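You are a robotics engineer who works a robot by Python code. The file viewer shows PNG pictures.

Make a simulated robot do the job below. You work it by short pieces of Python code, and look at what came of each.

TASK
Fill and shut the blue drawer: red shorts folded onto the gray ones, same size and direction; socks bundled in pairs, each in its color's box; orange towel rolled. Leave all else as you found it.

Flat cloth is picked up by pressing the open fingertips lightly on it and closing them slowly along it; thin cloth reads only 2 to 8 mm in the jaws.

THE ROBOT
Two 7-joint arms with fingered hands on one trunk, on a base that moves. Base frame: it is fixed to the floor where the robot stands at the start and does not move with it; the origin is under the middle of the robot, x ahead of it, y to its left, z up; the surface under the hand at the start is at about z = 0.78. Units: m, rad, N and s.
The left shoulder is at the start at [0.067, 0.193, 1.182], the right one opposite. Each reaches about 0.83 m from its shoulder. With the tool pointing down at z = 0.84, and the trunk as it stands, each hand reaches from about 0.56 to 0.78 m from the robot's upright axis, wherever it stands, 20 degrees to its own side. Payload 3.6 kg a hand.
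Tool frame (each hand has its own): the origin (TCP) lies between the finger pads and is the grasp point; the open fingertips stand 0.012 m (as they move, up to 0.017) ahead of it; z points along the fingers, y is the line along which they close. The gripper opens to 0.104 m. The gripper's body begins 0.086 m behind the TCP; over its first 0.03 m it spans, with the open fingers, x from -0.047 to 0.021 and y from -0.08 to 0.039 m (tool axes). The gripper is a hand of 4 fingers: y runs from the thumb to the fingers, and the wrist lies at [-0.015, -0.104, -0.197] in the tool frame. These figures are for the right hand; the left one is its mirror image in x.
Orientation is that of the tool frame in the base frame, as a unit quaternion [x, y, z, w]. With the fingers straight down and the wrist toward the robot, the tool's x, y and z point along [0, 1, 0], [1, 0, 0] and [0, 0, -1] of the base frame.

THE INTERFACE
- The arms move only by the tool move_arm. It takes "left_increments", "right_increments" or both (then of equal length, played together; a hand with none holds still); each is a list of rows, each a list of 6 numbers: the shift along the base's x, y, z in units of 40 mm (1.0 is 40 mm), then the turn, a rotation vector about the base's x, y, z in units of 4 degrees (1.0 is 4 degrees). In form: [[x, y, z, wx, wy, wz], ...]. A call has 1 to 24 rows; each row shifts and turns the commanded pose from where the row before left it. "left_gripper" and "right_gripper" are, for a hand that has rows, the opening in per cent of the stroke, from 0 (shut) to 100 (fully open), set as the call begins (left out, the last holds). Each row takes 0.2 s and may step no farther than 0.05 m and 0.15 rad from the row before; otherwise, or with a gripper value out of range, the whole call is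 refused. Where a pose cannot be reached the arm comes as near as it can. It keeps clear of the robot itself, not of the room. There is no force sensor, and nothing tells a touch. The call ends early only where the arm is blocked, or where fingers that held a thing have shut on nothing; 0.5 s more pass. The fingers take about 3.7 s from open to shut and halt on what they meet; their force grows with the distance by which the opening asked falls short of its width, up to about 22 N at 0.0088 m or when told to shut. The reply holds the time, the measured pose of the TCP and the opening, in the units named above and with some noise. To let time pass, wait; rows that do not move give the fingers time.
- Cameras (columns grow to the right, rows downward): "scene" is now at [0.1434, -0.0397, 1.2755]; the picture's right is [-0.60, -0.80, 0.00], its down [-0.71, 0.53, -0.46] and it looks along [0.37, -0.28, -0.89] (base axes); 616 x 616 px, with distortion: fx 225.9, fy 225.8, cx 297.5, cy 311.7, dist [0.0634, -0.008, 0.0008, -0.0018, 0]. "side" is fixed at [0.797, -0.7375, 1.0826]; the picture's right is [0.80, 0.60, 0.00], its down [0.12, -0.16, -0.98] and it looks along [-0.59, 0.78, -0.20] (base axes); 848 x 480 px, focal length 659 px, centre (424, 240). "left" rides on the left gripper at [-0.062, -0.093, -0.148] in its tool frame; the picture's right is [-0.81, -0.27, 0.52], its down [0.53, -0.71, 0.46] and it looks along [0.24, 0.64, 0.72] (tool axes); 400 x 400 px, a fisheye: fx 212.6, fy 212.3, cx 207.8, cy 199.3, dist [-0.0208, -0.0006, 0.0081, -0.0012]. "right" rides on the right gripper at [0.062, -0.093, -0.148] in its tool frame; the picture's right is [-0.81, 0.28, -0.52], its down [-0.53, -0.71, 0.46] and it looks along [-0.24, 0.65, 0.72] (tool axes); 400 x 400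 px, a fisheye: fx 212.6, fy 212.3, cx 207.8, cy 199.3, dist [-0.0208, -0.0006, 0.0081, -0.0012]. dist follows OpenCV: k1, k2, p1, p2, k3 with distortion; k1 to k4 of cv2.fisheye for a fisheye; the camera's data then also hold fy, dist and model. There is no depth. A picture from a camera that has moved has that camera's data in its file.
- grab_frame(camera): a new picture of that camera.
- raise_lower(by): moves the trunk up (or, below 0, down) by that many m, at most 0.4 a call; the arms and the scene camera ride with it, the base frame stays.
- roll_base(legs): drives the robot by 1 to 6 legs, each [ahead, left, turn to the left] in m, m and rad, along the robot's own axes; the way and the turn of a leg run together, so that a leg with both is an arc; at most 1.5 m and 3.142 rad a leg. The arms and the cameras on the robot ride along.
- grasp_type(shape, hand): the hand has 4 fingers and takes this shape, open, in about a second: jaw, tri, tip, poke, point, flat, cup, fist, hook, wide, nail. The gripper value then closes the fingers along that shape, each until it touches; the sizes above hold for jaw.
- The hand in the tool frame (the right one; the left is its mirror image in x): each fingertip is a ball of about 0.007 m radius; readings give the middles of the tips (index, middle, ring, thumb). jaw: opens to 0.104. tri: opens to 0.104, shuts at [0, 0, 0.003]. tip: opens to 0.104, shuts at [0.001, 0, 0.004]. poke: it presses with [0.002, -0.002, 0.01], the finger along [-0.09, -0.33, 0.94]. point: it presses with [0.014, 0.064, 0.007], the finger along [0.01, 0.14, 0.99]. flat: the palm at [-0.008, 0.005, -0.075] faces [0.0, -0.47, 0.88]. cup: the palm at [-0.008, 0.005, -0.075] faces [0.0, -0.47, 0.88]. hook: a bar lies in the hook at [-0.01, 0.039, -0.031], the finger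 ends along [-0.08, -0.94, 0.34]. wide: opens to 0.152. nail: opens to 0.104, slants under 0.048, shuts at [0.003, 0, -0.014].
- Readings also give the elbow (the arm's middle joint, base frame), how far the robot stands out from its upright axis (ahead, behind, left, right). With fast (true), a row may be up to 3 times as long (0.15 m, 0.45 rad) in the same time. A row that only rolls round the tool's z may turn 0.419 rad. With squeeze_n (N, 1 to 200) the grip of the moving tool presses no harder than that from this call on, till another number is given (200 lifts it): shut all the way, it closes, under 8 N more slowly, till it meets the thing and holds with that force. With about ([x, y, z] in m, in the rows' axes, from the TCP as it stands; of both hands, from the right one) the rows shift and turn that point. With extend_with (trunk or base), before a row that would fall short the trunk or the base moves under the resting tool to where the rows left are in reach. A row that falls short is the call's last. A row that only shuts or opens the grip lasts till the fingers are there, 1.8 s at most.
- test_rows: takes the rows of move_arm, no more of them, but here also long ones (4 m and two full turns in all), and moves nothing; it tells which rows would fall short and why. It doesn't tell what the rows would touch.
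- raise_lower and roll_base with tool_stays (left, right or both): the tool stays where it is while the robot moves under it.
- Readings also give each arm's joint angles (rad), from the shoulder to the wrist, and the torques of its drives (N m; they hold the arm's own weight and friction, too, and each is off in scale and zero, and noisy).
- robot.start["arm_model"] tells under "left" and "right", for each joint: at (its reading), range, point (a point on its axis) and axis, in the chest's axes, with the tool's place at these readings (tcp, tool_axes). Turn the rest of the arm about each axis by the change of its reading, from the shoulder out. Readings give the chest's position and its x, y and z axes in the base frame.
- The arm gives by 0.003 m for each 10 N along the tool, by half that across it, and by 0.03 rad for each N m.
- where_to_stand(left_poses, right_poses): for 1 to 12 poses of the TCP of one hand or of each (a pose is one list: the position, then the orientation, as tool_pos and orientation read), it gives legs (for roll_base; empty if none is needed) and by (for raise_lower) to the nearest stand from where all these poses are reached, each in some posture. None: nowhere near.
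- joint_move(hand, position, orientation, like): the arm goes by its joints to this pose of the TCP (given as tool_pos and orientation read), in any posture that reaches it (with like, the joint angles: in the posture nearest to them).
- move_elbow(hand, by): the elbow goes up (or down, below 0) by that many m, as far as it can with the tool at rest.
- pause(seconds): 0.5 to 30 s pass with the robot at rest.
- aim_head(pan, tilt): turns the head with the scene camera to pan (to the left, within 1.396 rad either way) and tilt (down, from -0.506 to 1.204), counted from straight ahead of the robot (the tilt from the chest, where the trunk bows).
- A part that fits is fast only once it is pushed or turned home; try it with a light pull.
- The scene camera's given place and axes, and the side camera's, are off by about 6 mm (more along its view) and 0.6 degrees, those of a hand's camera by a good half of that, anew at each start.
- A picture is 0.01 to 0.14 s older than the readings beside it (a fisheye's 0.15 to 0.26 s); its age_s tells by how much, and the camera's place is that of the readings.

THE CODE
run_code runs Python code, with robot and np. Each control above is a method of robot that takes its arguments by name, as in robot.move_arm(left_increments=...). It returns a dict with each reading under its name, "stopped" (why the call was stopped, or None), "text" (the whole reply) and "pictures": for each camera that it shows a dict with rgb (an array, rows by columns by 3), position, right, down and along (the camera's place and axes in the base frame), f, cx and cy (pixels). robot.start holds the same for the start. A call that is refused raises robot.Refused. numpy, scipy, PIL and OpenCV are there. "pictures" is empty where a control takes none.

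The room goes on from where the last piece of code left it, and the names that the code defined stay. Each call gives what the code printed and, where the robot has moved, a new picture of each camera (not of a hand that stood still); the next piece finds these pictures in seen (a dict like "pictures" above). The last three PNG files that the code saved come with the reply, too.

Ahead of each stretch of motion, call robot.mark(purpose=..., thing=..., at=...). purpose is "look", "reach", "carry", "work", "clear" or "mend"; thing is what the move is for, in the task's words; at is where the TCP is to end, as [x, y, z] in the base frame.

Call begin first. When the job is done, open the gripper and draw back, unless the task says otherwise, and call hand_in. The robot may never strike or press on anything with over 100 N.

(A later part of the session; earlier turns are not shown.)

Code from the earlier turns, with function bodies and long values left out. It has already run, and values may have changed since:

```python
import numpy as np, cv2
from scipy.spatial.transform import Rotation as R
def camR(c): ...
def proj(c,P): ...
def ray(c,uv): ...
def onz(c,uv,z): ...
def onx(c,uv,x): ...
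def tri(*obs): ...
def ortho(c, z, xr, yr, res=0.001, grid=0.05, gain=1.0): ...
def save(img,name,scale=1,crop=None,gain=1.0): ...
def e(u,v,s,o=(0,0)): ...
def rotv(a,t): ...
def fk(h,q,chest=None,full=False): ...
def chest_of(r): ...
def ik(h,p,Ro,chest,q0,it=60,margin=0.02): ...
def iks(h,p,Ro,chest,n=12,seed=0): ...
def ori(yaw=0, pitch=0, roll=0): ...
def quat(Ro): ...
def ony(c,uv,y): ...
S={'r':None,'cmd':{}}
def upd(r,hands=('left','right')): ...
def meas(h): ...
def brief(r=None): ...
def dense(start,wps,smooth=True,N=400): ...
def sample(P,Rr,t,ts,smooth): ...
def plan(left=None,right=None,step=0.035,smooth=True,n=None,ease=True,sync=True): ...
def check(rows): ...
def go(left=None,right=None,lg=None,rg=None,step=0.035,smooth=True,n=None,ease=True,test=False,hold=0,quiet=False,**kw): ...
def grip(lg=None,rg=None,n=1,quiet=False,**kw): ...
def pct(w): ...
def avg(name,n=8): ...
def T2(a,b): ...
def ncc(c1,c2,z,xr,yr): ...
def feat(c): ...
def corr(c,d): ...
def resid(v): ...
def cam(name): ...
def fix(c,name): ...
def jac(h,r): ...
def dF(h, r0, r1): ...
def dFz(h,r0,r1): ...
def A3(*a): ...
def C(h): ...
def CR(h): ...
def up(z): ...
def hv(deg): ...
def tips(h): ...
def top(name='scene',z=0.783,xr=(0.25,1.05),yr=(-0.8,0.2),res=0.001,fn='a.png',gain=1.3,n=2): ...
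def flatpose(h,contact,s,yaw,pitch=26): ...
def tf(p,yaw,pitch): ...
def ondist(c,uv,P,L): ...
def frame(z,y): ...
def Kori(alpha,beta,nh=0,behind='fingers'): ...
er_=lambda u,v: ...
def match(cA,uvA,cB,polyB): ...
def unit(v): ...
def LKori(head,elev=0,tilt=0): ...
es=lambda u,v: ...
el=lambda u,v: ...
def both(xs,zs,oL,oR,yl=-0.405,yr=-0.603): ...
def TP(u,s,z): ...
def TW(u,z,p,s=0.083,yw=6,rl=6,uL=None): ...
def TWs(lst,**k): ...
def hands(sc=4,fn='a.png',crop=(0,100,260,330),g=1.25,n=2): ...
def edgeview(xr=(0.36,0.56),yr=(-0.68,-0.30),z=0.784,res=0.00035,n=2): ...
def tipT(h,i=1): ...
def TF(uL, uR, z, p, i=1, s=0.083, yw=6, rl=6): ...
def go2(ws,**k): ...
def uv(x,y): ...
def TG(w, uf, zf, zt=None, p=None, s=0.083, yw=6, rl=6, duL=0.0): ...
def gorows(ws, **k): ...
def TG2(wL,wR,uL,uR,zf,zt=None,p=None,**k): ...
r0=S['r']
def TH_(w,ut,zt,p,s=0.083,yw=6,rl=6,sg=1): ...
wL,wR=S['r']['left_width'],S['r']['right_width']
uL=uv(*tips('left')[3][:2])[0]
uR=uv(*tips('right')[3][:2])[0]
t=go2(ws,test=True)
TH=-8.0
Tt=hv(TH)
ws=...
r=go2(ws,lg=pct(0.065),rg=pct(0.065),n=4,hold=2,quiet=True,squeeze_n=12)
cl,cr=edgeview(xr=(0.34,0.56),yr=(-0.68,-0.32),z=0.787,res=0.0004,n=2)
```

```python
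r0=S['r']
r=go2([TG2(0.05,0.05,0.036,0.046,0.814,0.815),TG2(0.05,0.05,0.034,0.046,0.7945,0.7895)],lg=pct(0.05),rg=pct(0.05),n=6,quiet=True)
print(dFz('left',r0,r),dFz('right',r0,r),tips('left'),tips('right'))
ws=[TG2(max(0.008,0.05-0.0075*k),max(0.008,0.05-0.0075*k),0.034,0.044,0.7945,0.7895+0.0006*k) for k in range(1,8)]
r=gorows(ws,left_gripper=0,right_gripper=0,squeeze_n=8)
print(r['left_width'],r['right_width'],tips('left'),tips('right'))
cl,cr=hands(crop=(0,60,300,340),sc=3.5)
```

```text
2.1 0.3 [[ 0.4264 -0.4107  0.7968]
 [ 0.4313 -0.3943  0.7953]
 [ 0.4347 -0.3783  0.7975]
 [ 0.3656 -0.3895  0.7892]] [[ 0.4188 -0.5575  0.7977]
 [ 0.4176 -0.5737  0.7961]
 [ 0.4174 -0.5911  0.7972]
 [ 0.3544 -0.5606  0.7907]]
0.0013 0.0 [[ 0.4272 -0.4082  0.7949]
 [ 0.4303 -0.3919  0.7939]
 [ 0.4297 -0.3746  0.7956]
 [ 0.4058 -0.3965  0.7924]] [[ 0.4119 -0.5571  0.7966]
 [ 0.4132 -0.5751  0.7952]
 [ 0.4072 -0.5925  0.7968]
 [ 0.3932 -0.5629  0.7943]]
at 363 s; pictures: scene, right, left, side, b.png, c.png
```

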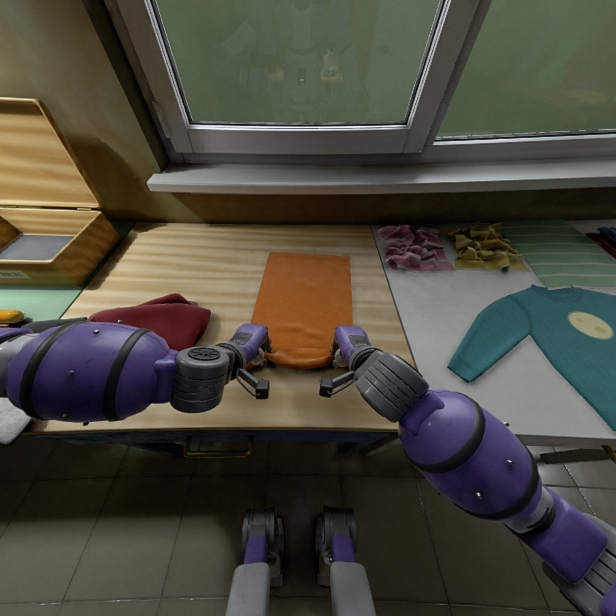

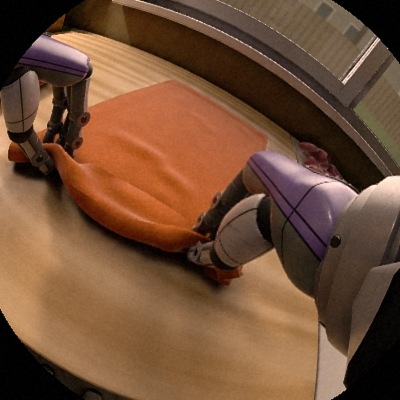

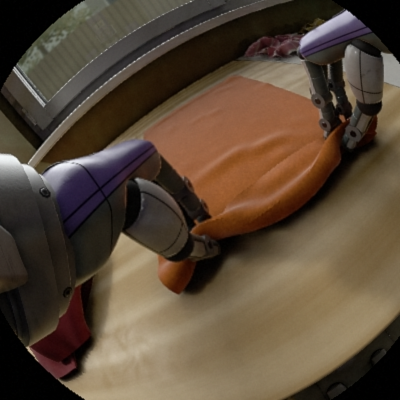

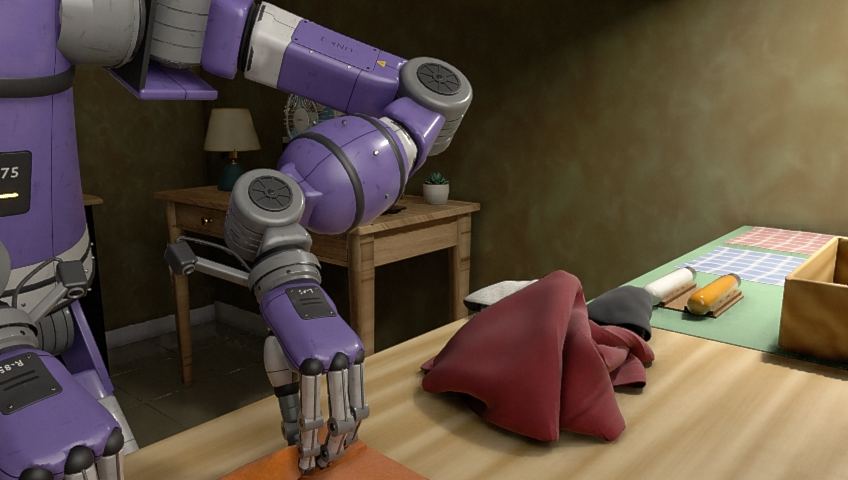

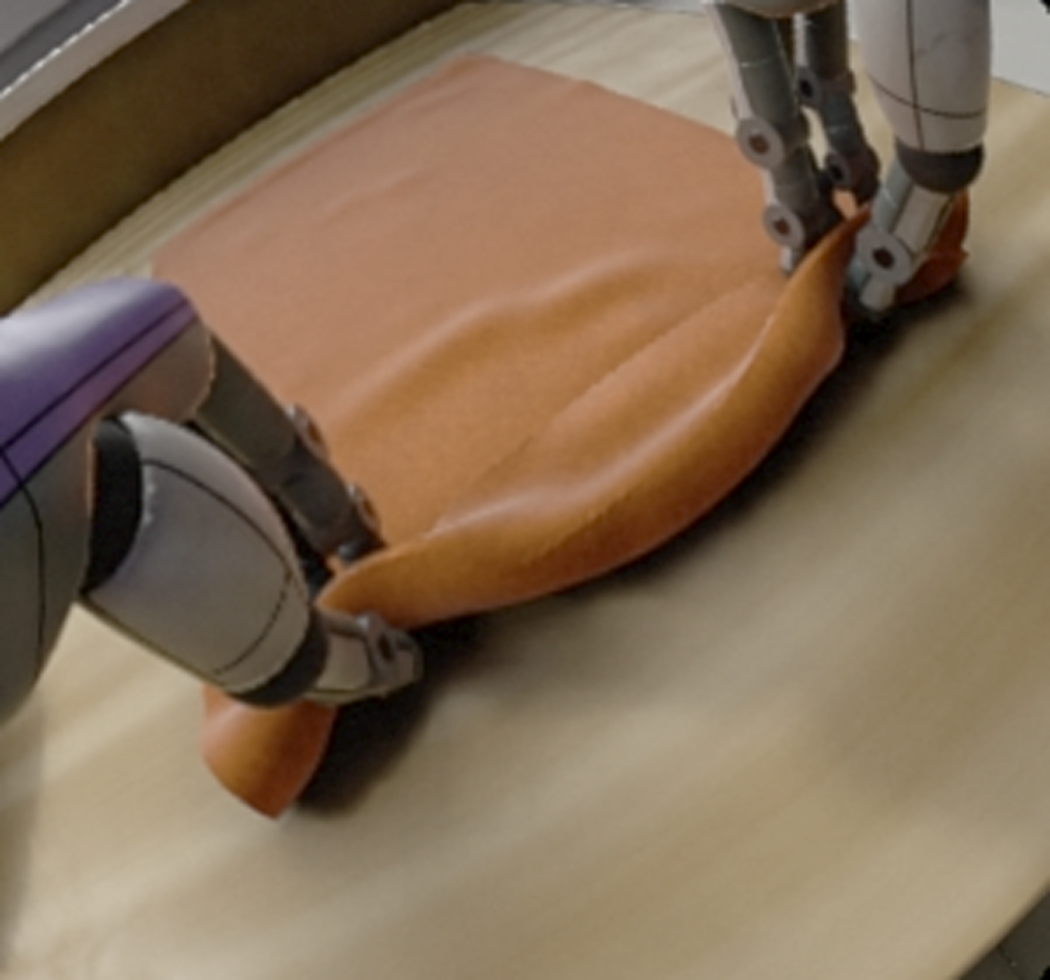

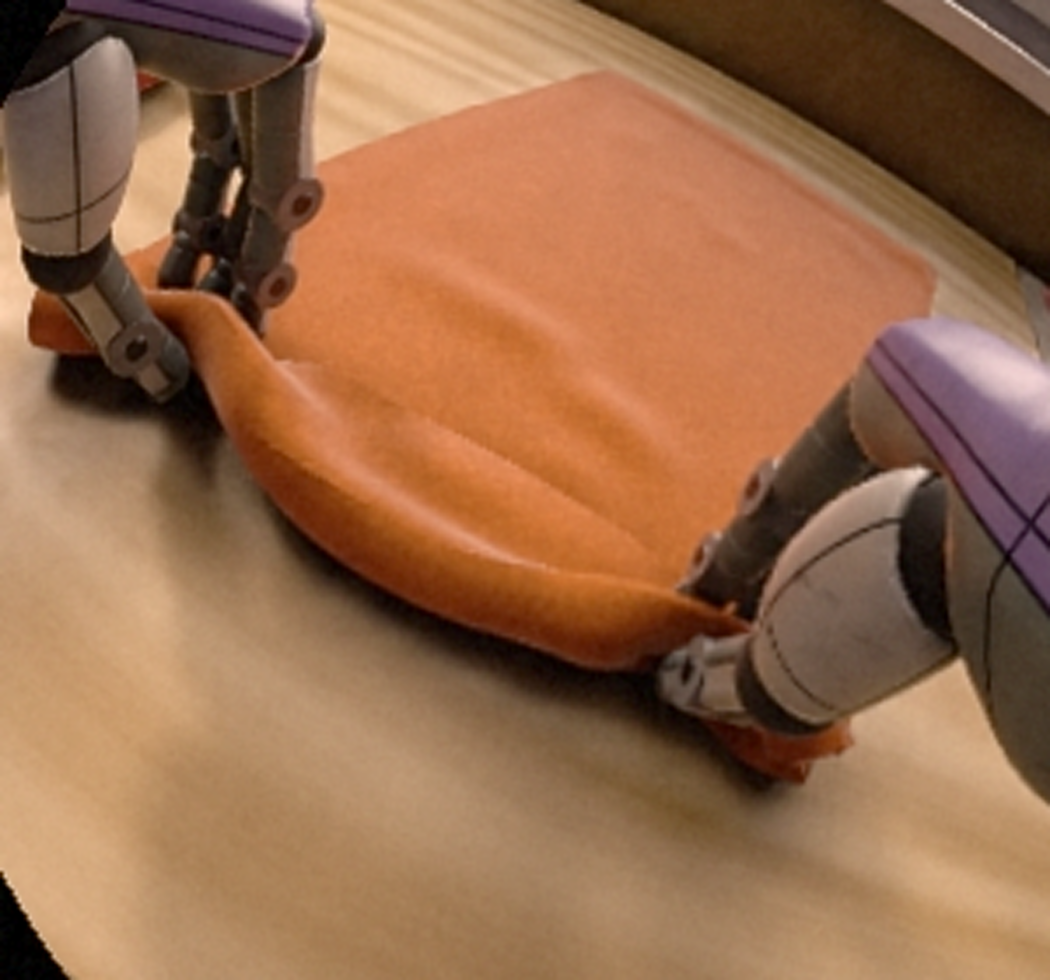

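```python
def TW2(uL,uR,z,p,s=0.083,yw=6,rl=6): return [(TP(uL,s,z),ori(TH-yw,p,-rl)),(TP(uR,-s,z),ori(TH+yw,p,rl))]
print(uv(*C('left')[:2]),uv(*C('right')[:2]))
r=go2([TW2(0.03,0.037,0.808,-10,0.088),TW2(0.045,0.049,0.818,-30,0.090),TW2(0.066,0.068,0.814,-47,0.090)],step=0.028,quiet=True)
cl,cr=hands(crop=(0,60,300,340),sc=3.5)
c=avg('scene',2); save(c['rgb'],'a.png',scale=8,crop=(230,300,375,390),gain=1.5)
```

```text
(np.float64(0.021), np.float64(0.083)) (np.float64(0.031), np.float64(-0.083))
at 367 s; pictures: scene, right, left, side, b.png, c.png, a.png
```

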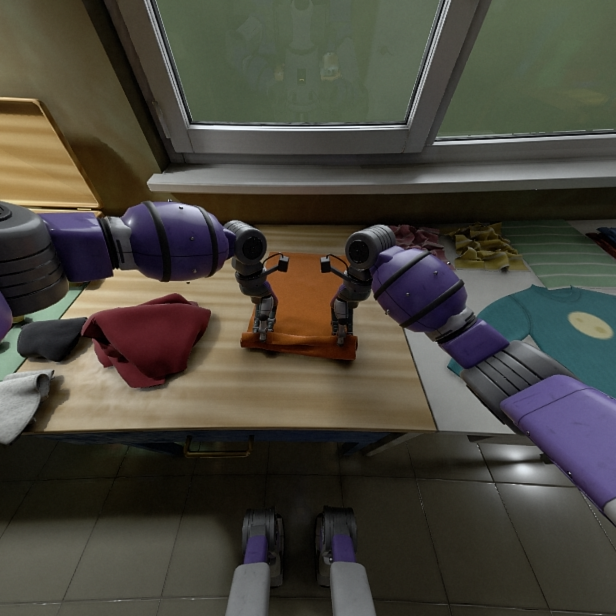

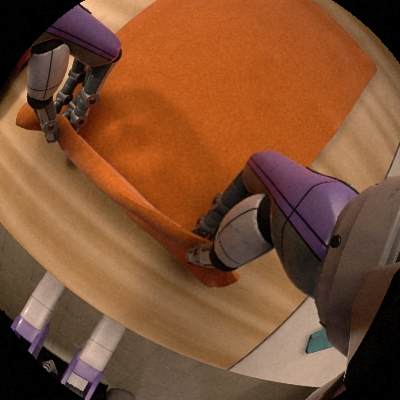

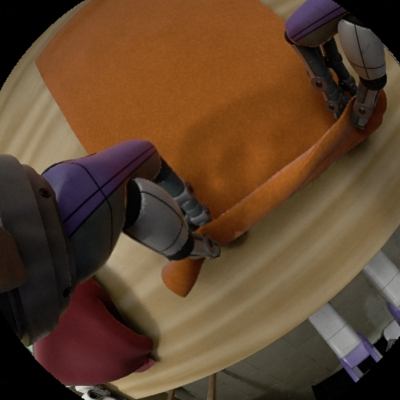

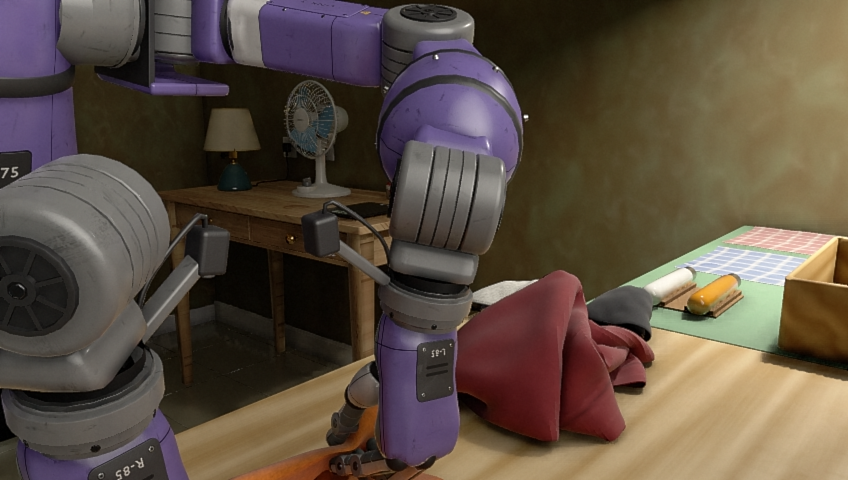

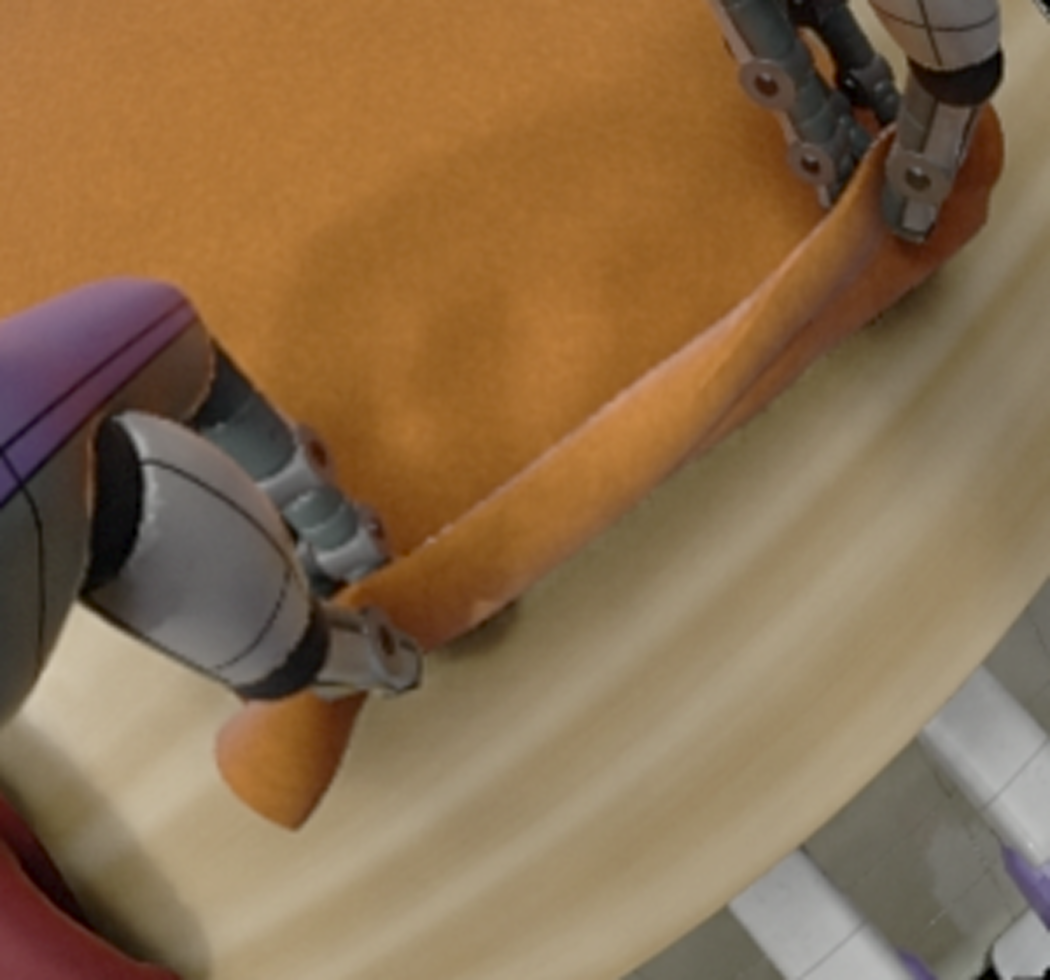

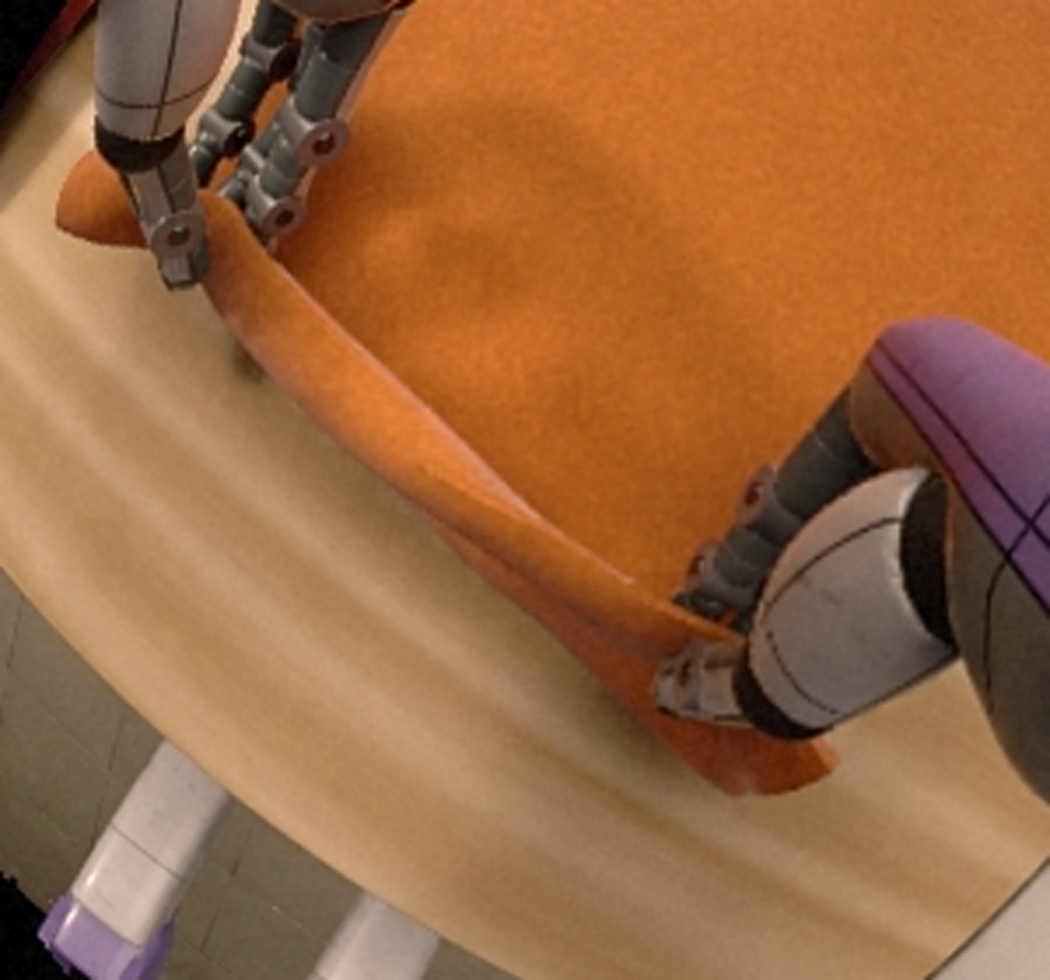

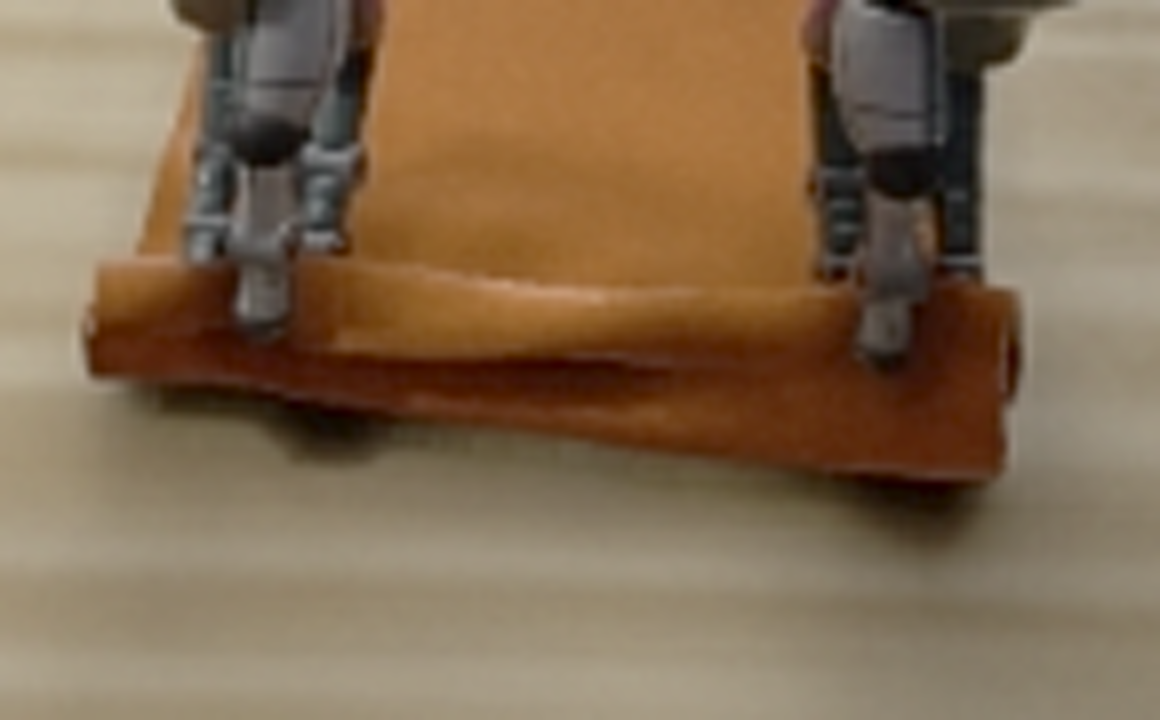

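```python
r=go2([TG2(0.003,0.003,0.098,0.088,0.801,p=-47,s=0.089)],n=3,quiet=True)
def release(uL,uR,s,w1=0.06,z0=0.801,z1=0.815,zt=(0.813,0.812,0.82),adv=0.012,n=7):
    ws=[]
    for k in range(1,n+1):
        w=min(w1,0.003+0.0085*k); ws.append(TG2(w,w,uL+adv*k,uR+adv*k,np.interp(k,[0,n],[z0,z1]),np.interp(k,[0,n/2,n],zt),s=s))
    return gorows(ws,left_gripper=pct(w1),right_gripper=pct(w1),squeeze_n=12)
r=release(0.098,0.088,0.087,zt=(0.814,0.817,0.826))
cl,cr=hands(crop=(0,60,300,340),sc=3.5)
c=avg('scene',2); save(c['rgb'],'a.png',scale=8,crop=(230,285,375,375),gain=1.5)
```

```text
Traceback (most recent call last):
  File "code127", line 7, in <module>
    r=release(0.098,0.088,0.087,zt=(0.814,0.817,0.826))
  File "code127", line 6, in release
    return gorows(ws,left_gripper=pct(w1),right_gripper=pct(w1),squeeze_n=12)
  File "code119", line 19, in gorows
    r=robot.move_arm(**a,**k); S['r']=r
Refused: row 1 steps farther than a row can; nothing moved
at 368 s; pictures: scene, right, left, side
```

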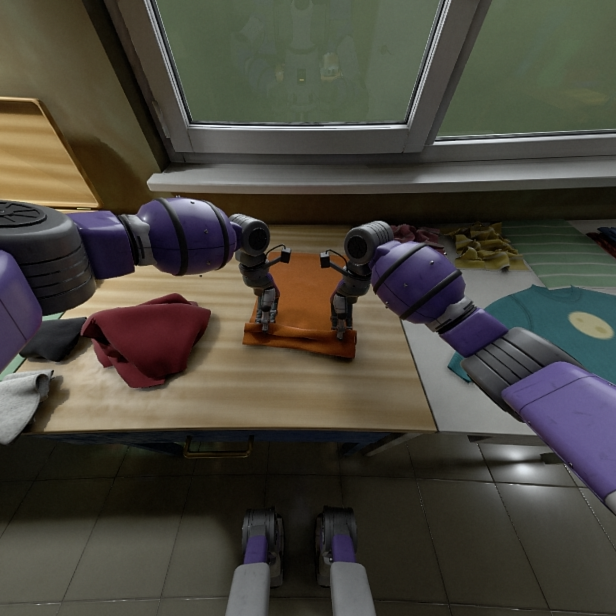

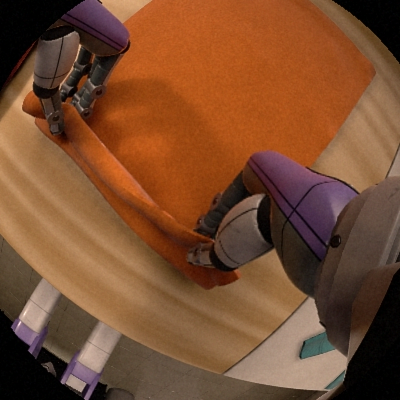

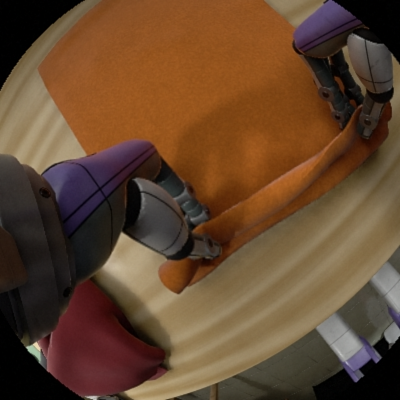

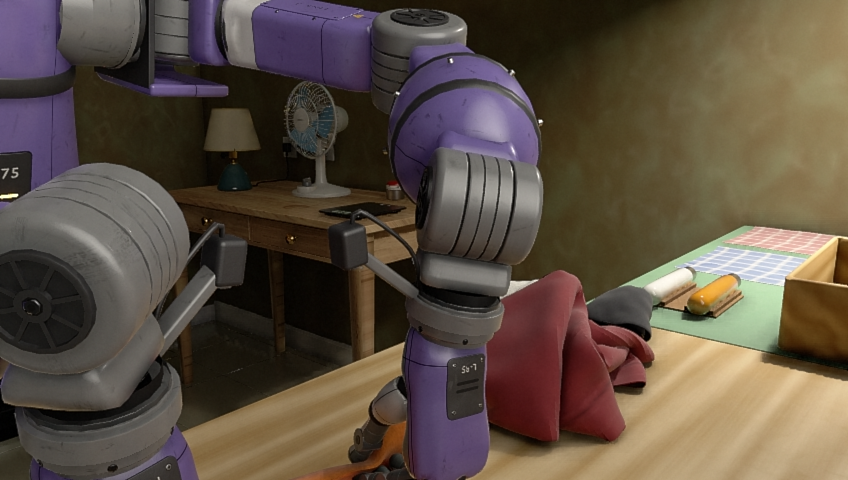

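```python
a=TG2(0.003,0.003,0.098,0.088,0.801,p=-47,s=0.089); S['cmd']['left'],S['cmd']['right']=a
print(np.linalg.norm(C('left')-meas('left')[0]),np.linalg.norm(C('right')-meas('right')[0]))
def gorows(ws,**k):
    a={}; new={}
    for j,h in enumerate(('left','right')):
        p,Ro=S['cmd'][h]; rows=[]
        for w in ws:
            rows.append(list((w[j][0]-p)/0.04)+list(np.degrees(R.from_matrix(w[j][1]@Ro.T).as_rotvec())/4)); p,Ro=w[j]
        a[h+'_increments']=np.round(rows,5).tolist(); new[h]=(p,Ro)
    r=robot.move_arm(**a,**k); S['r']=r; S['cmd'].update(new)
    if r['stopped'] or any('out of reach' in k_ for k_ in r): print('STOPPED',r['stopped'],[k_ for k_ in r if 'out of reach' in k_]); upd(r)
    return r
def release(uL,uR,s,w1=0.06,z0=0.801,z1=0.818,p0=-47,p1=-6,adv=0.012,n=7,**kw):
    ws=[]
    for k in range(1,n+1):
        w=min(w1,0.003+0.0085*k); ws.append(TG2(w,w,uL+adv*k,uR+adv*k,np.interp(k,[0,n],[z0,z1]),p=np.interp(k,[0,n-1],[p0,p1]),s=s,**kw))
    return gorows(ws,left_gripper=pct(w1),right_gripper=pct(w1),squeeze_n=12)
r=release(0.098,0.088,0.087)
cl,cr=hands(crop=(0,60,300,340),sc=3.5)
c=avg('scene',2); save(c['rgb'],'a.png',scale=8,crop=(230,285,375,375),gain=1.5)
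```

```text
0.0010704335237652865 0.0009171834462926844
at 370 s; pictures: scene, right, left, side, b.png, c.png, a.png
```

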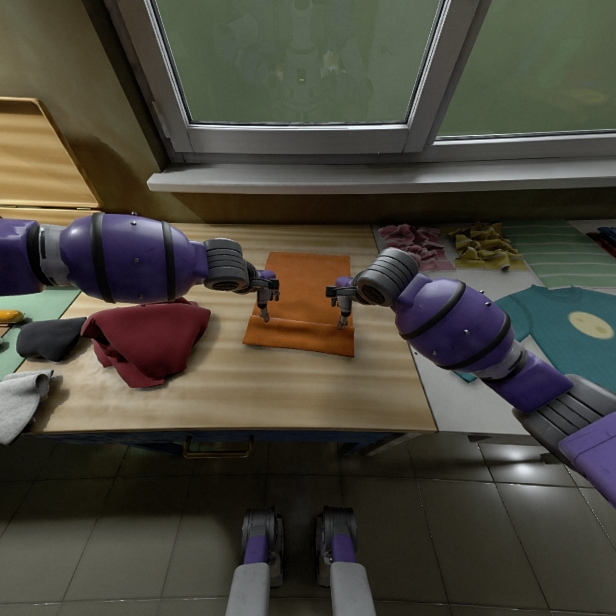

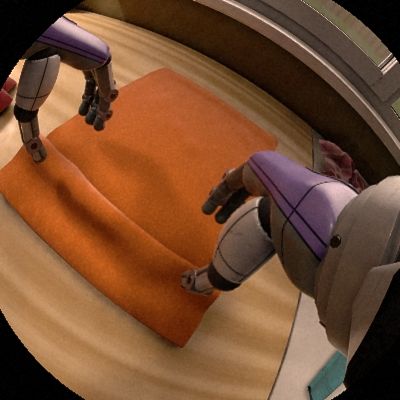

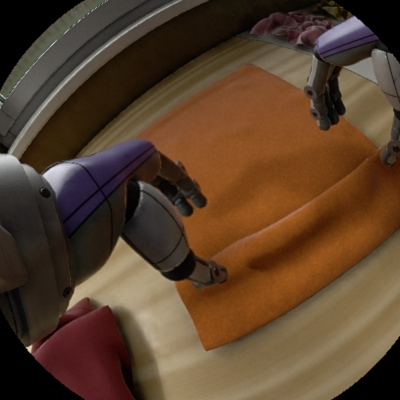

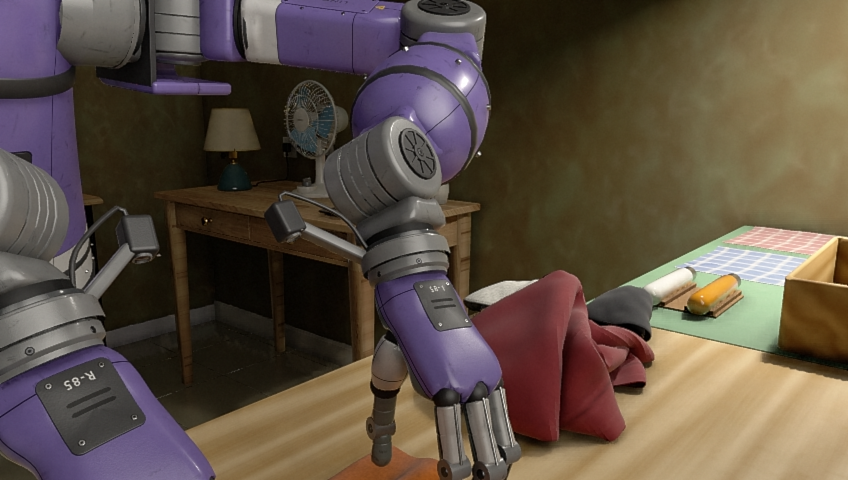

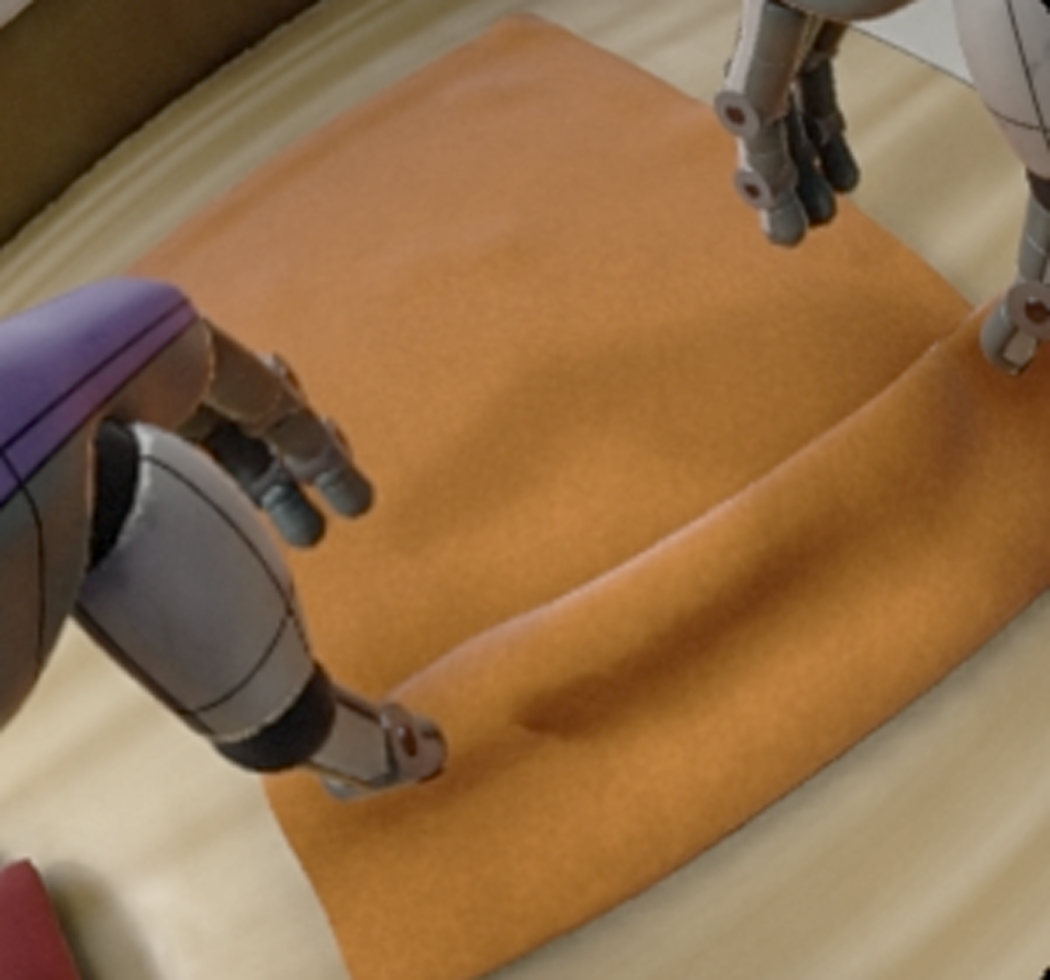

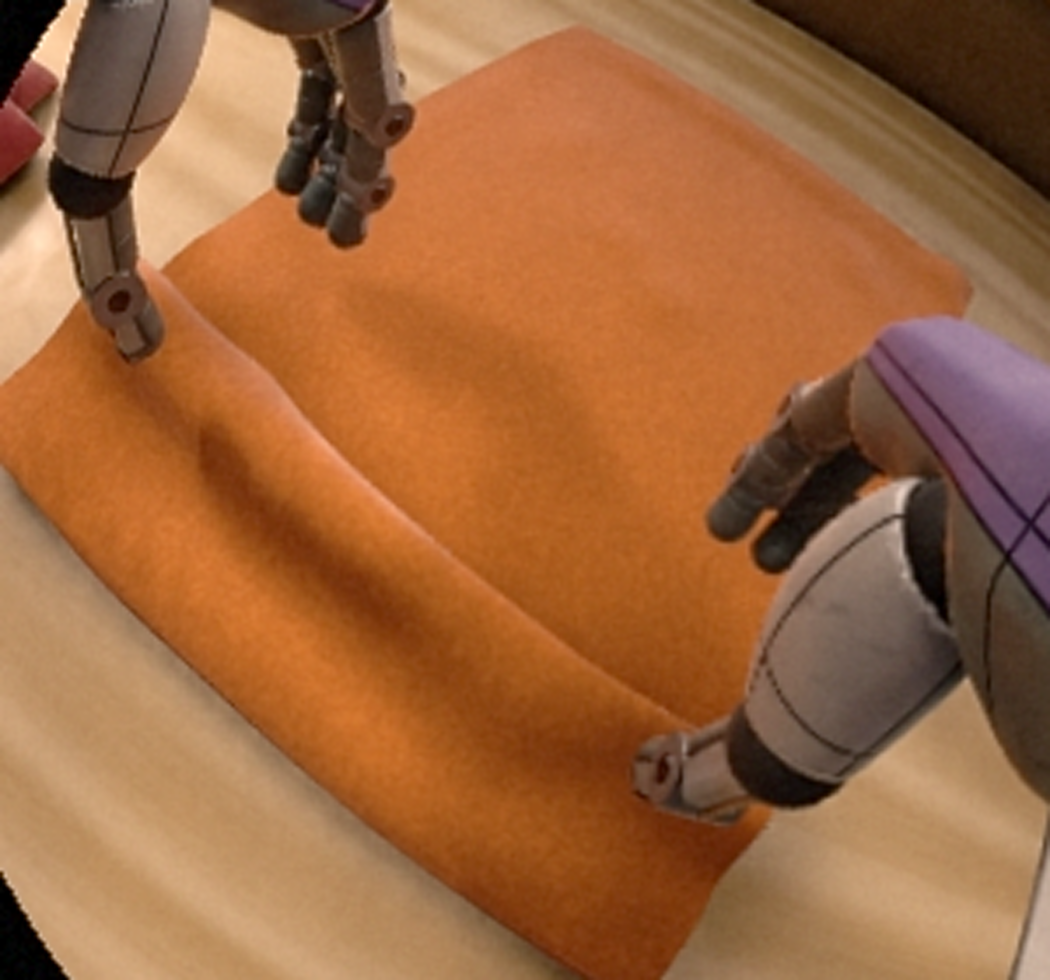

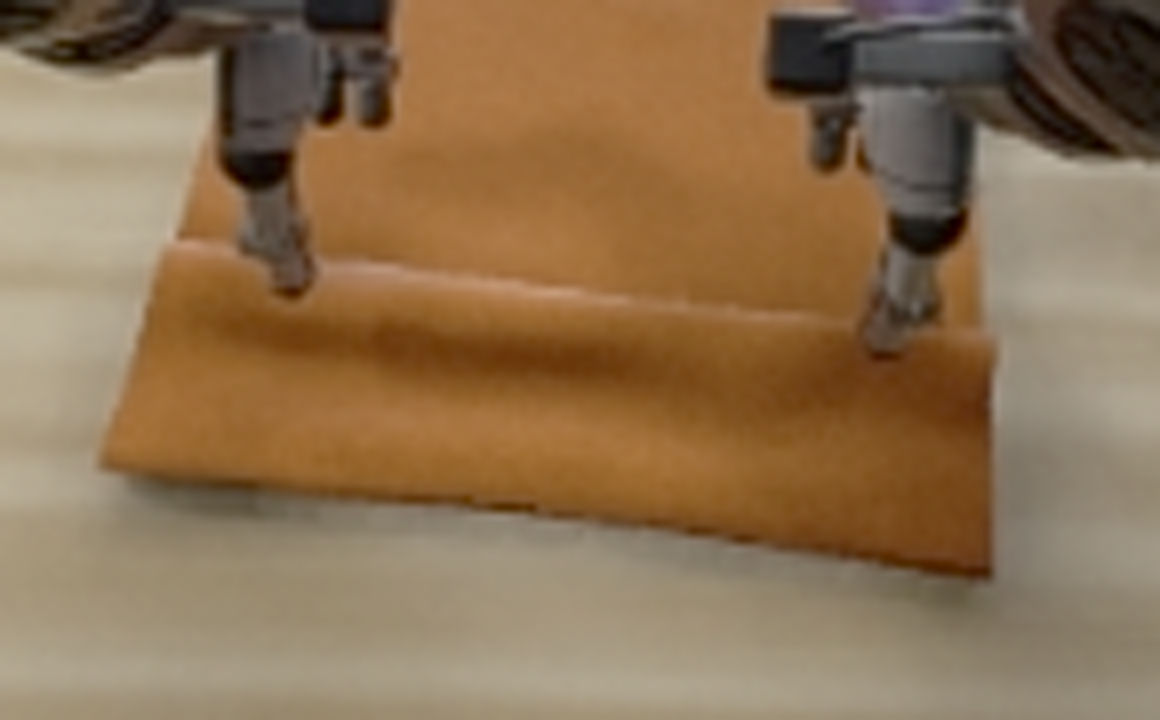

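```python
c=top('scene',0.785,(0.38,0.85),(-0.70,-0.28),0.0005,n=3)
cl,cr=edgeview(xr=(0.40,0.80),yr=(-0.68,-0.30),z=0.785,res=0.0006,n=2)
```

```text
at 370 s; pictures: a.png, b.png
```

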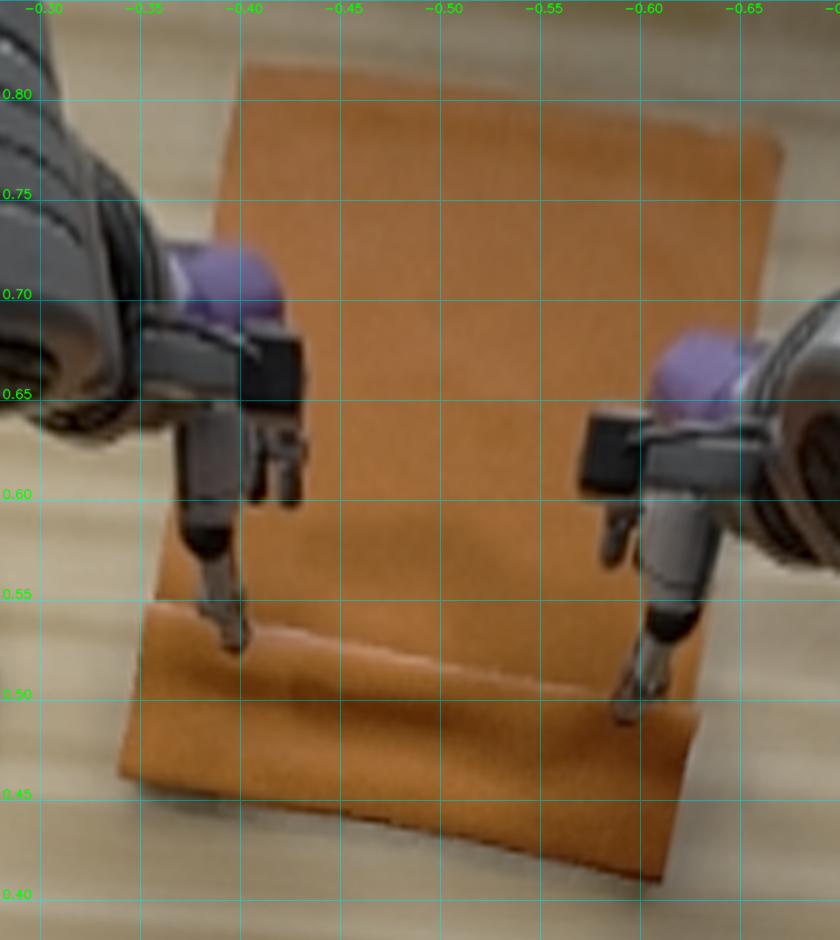

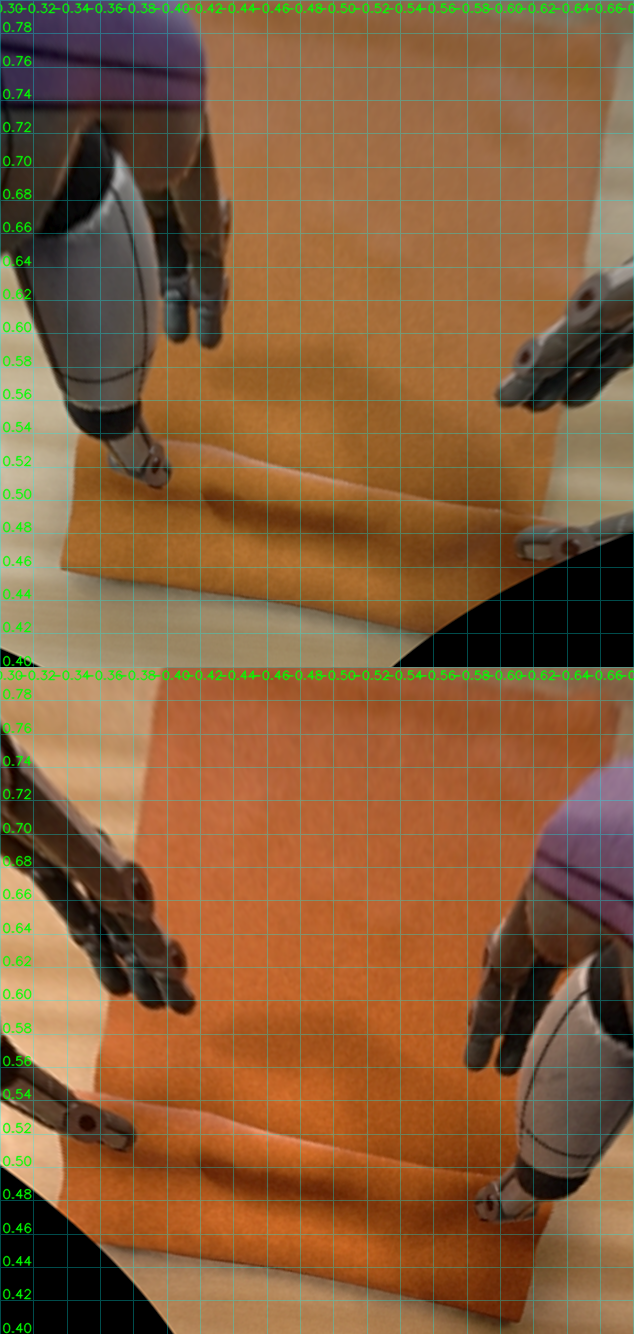

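```python
TH=-10.0; Tt=hv(TH); Tn=hv(TH+90); TO=A3(0.435,-0.476,0)
KW=dict(s=0.072,yw=8,rl=10)
r0=S['r']
r=go2([TG(0.07,0.115,0.826,0.828,**KW),TG(0.08,0.085,0.815,0.812,**KW),TG(0.08,0.079,0.7965,0.789,**KW)],lg=pct(0.08),rg=pct(0.08),step=0.016,quiet=True)
print(dFz('left',r0,r),dFz('right',r0,r),tips('left'),tips('right'))
ws=[TG(max(0.03,0.08-0.0085*k),0.079-0.0008*k,0.7965,0.789,**KW) for k in range(1,7)]
r=gorows(ws,left_gripper=pct(0.03),right_gripper=pct(0.03),squeeze_n=8)
print(r['left_width'],r['right_width'])
cl,cr=hands(crop=(0,60,300,340),sc=3.5)
```

```text
2.2 1.1 [[ 0.5207 -0.431   0.7996]
 [ 0.5257 -0.4147  0.7967]
 [ 0.5298 -0.3983  0.7984]
 [ 0.4315 -0.3976  0.7887]] [[ 0.4993 -0.5477  0.7989]
 [ 0.4987 -0.5651  0.7963]
 [ 0.4988 -0.5813  0.7981]
 [ 0.4049 -0.5486  0.7894]]
0.0269 0.025
at 373 s; pictures: scene, right, left, side, b.png, c.png
```

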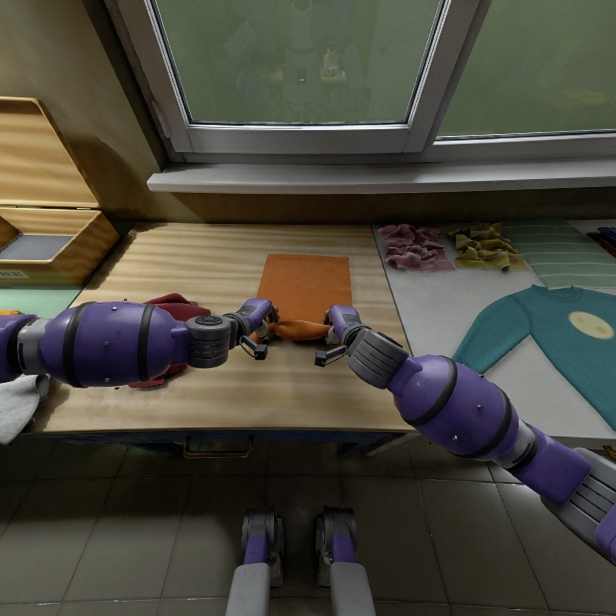

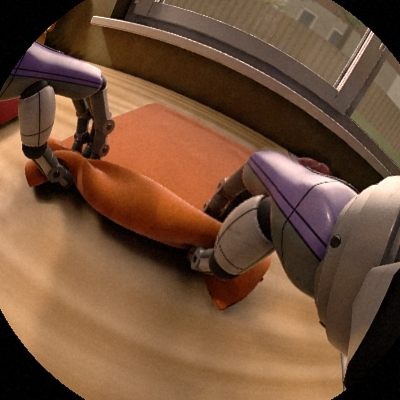

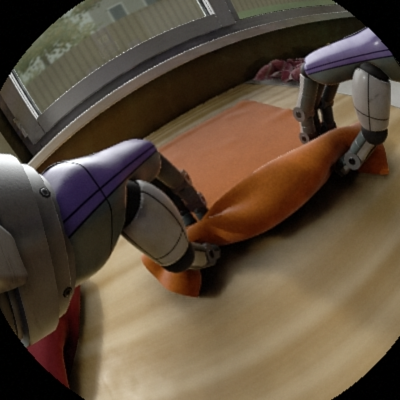

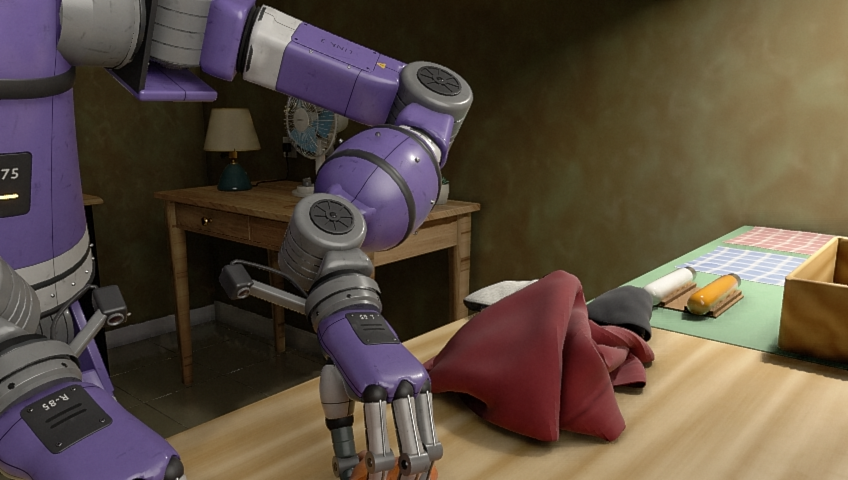

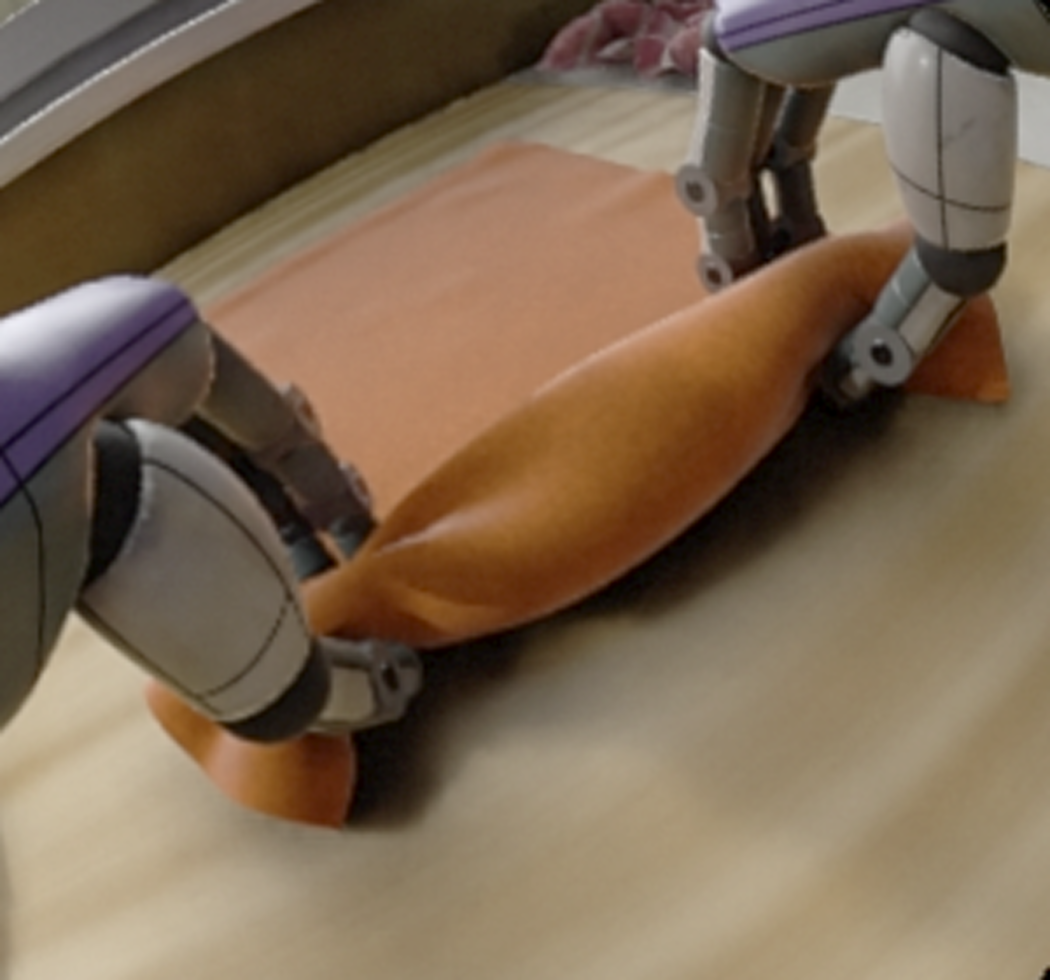

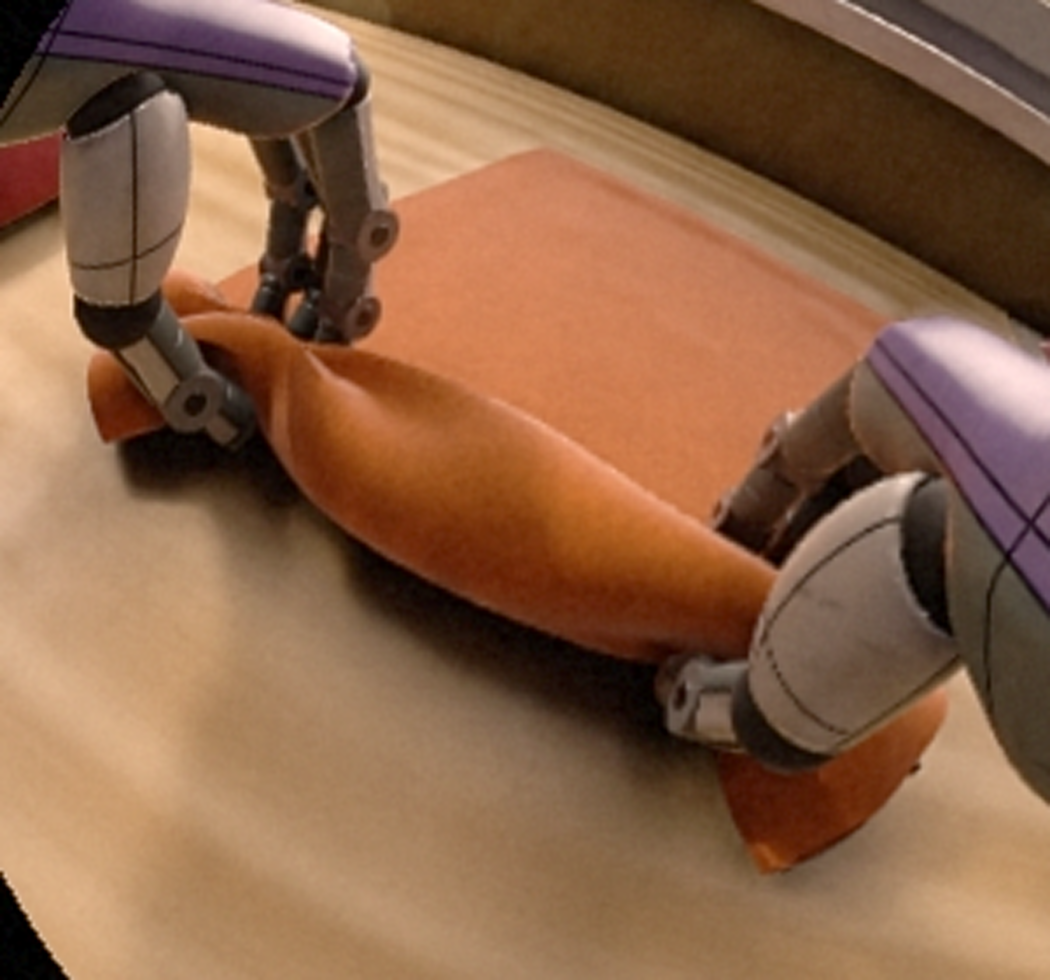

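```python
r=gorows([TG(0.022,0.072,0.7965,0.7895,**KW),TG(0.014,0.069,0.7965,0.790,**KW)],left_gripper=pct(0.012),right_gripper=pct(0.012),squeeze_n=6)
print(r['left_width'],r['right_width'],uv(*C('left')[:2]))
K2=dict(KW); K2['s']=0.076
r=go2([TW2(0.063,0.063,0.812,-8,**K2),TW2(0.085,0.085,0.822,-30,**K2),TW2(0.112,0.112,0.815,-47,**K2)],step=0.03,quiet=True)
cl,cr=hands(crop=(0,60,300,340),sc=3.5)
c=avg('scene',2); save(c['rgb'],'a.png',scale=8,crop=(230,275,375,365),gain=1.5)
```

```text
0.0182 0.0179 (np.float64(0.0525), np.float64(0.072))
at 378 s; pictures: scene, right, left, side, b.png, c.png, a.png
```

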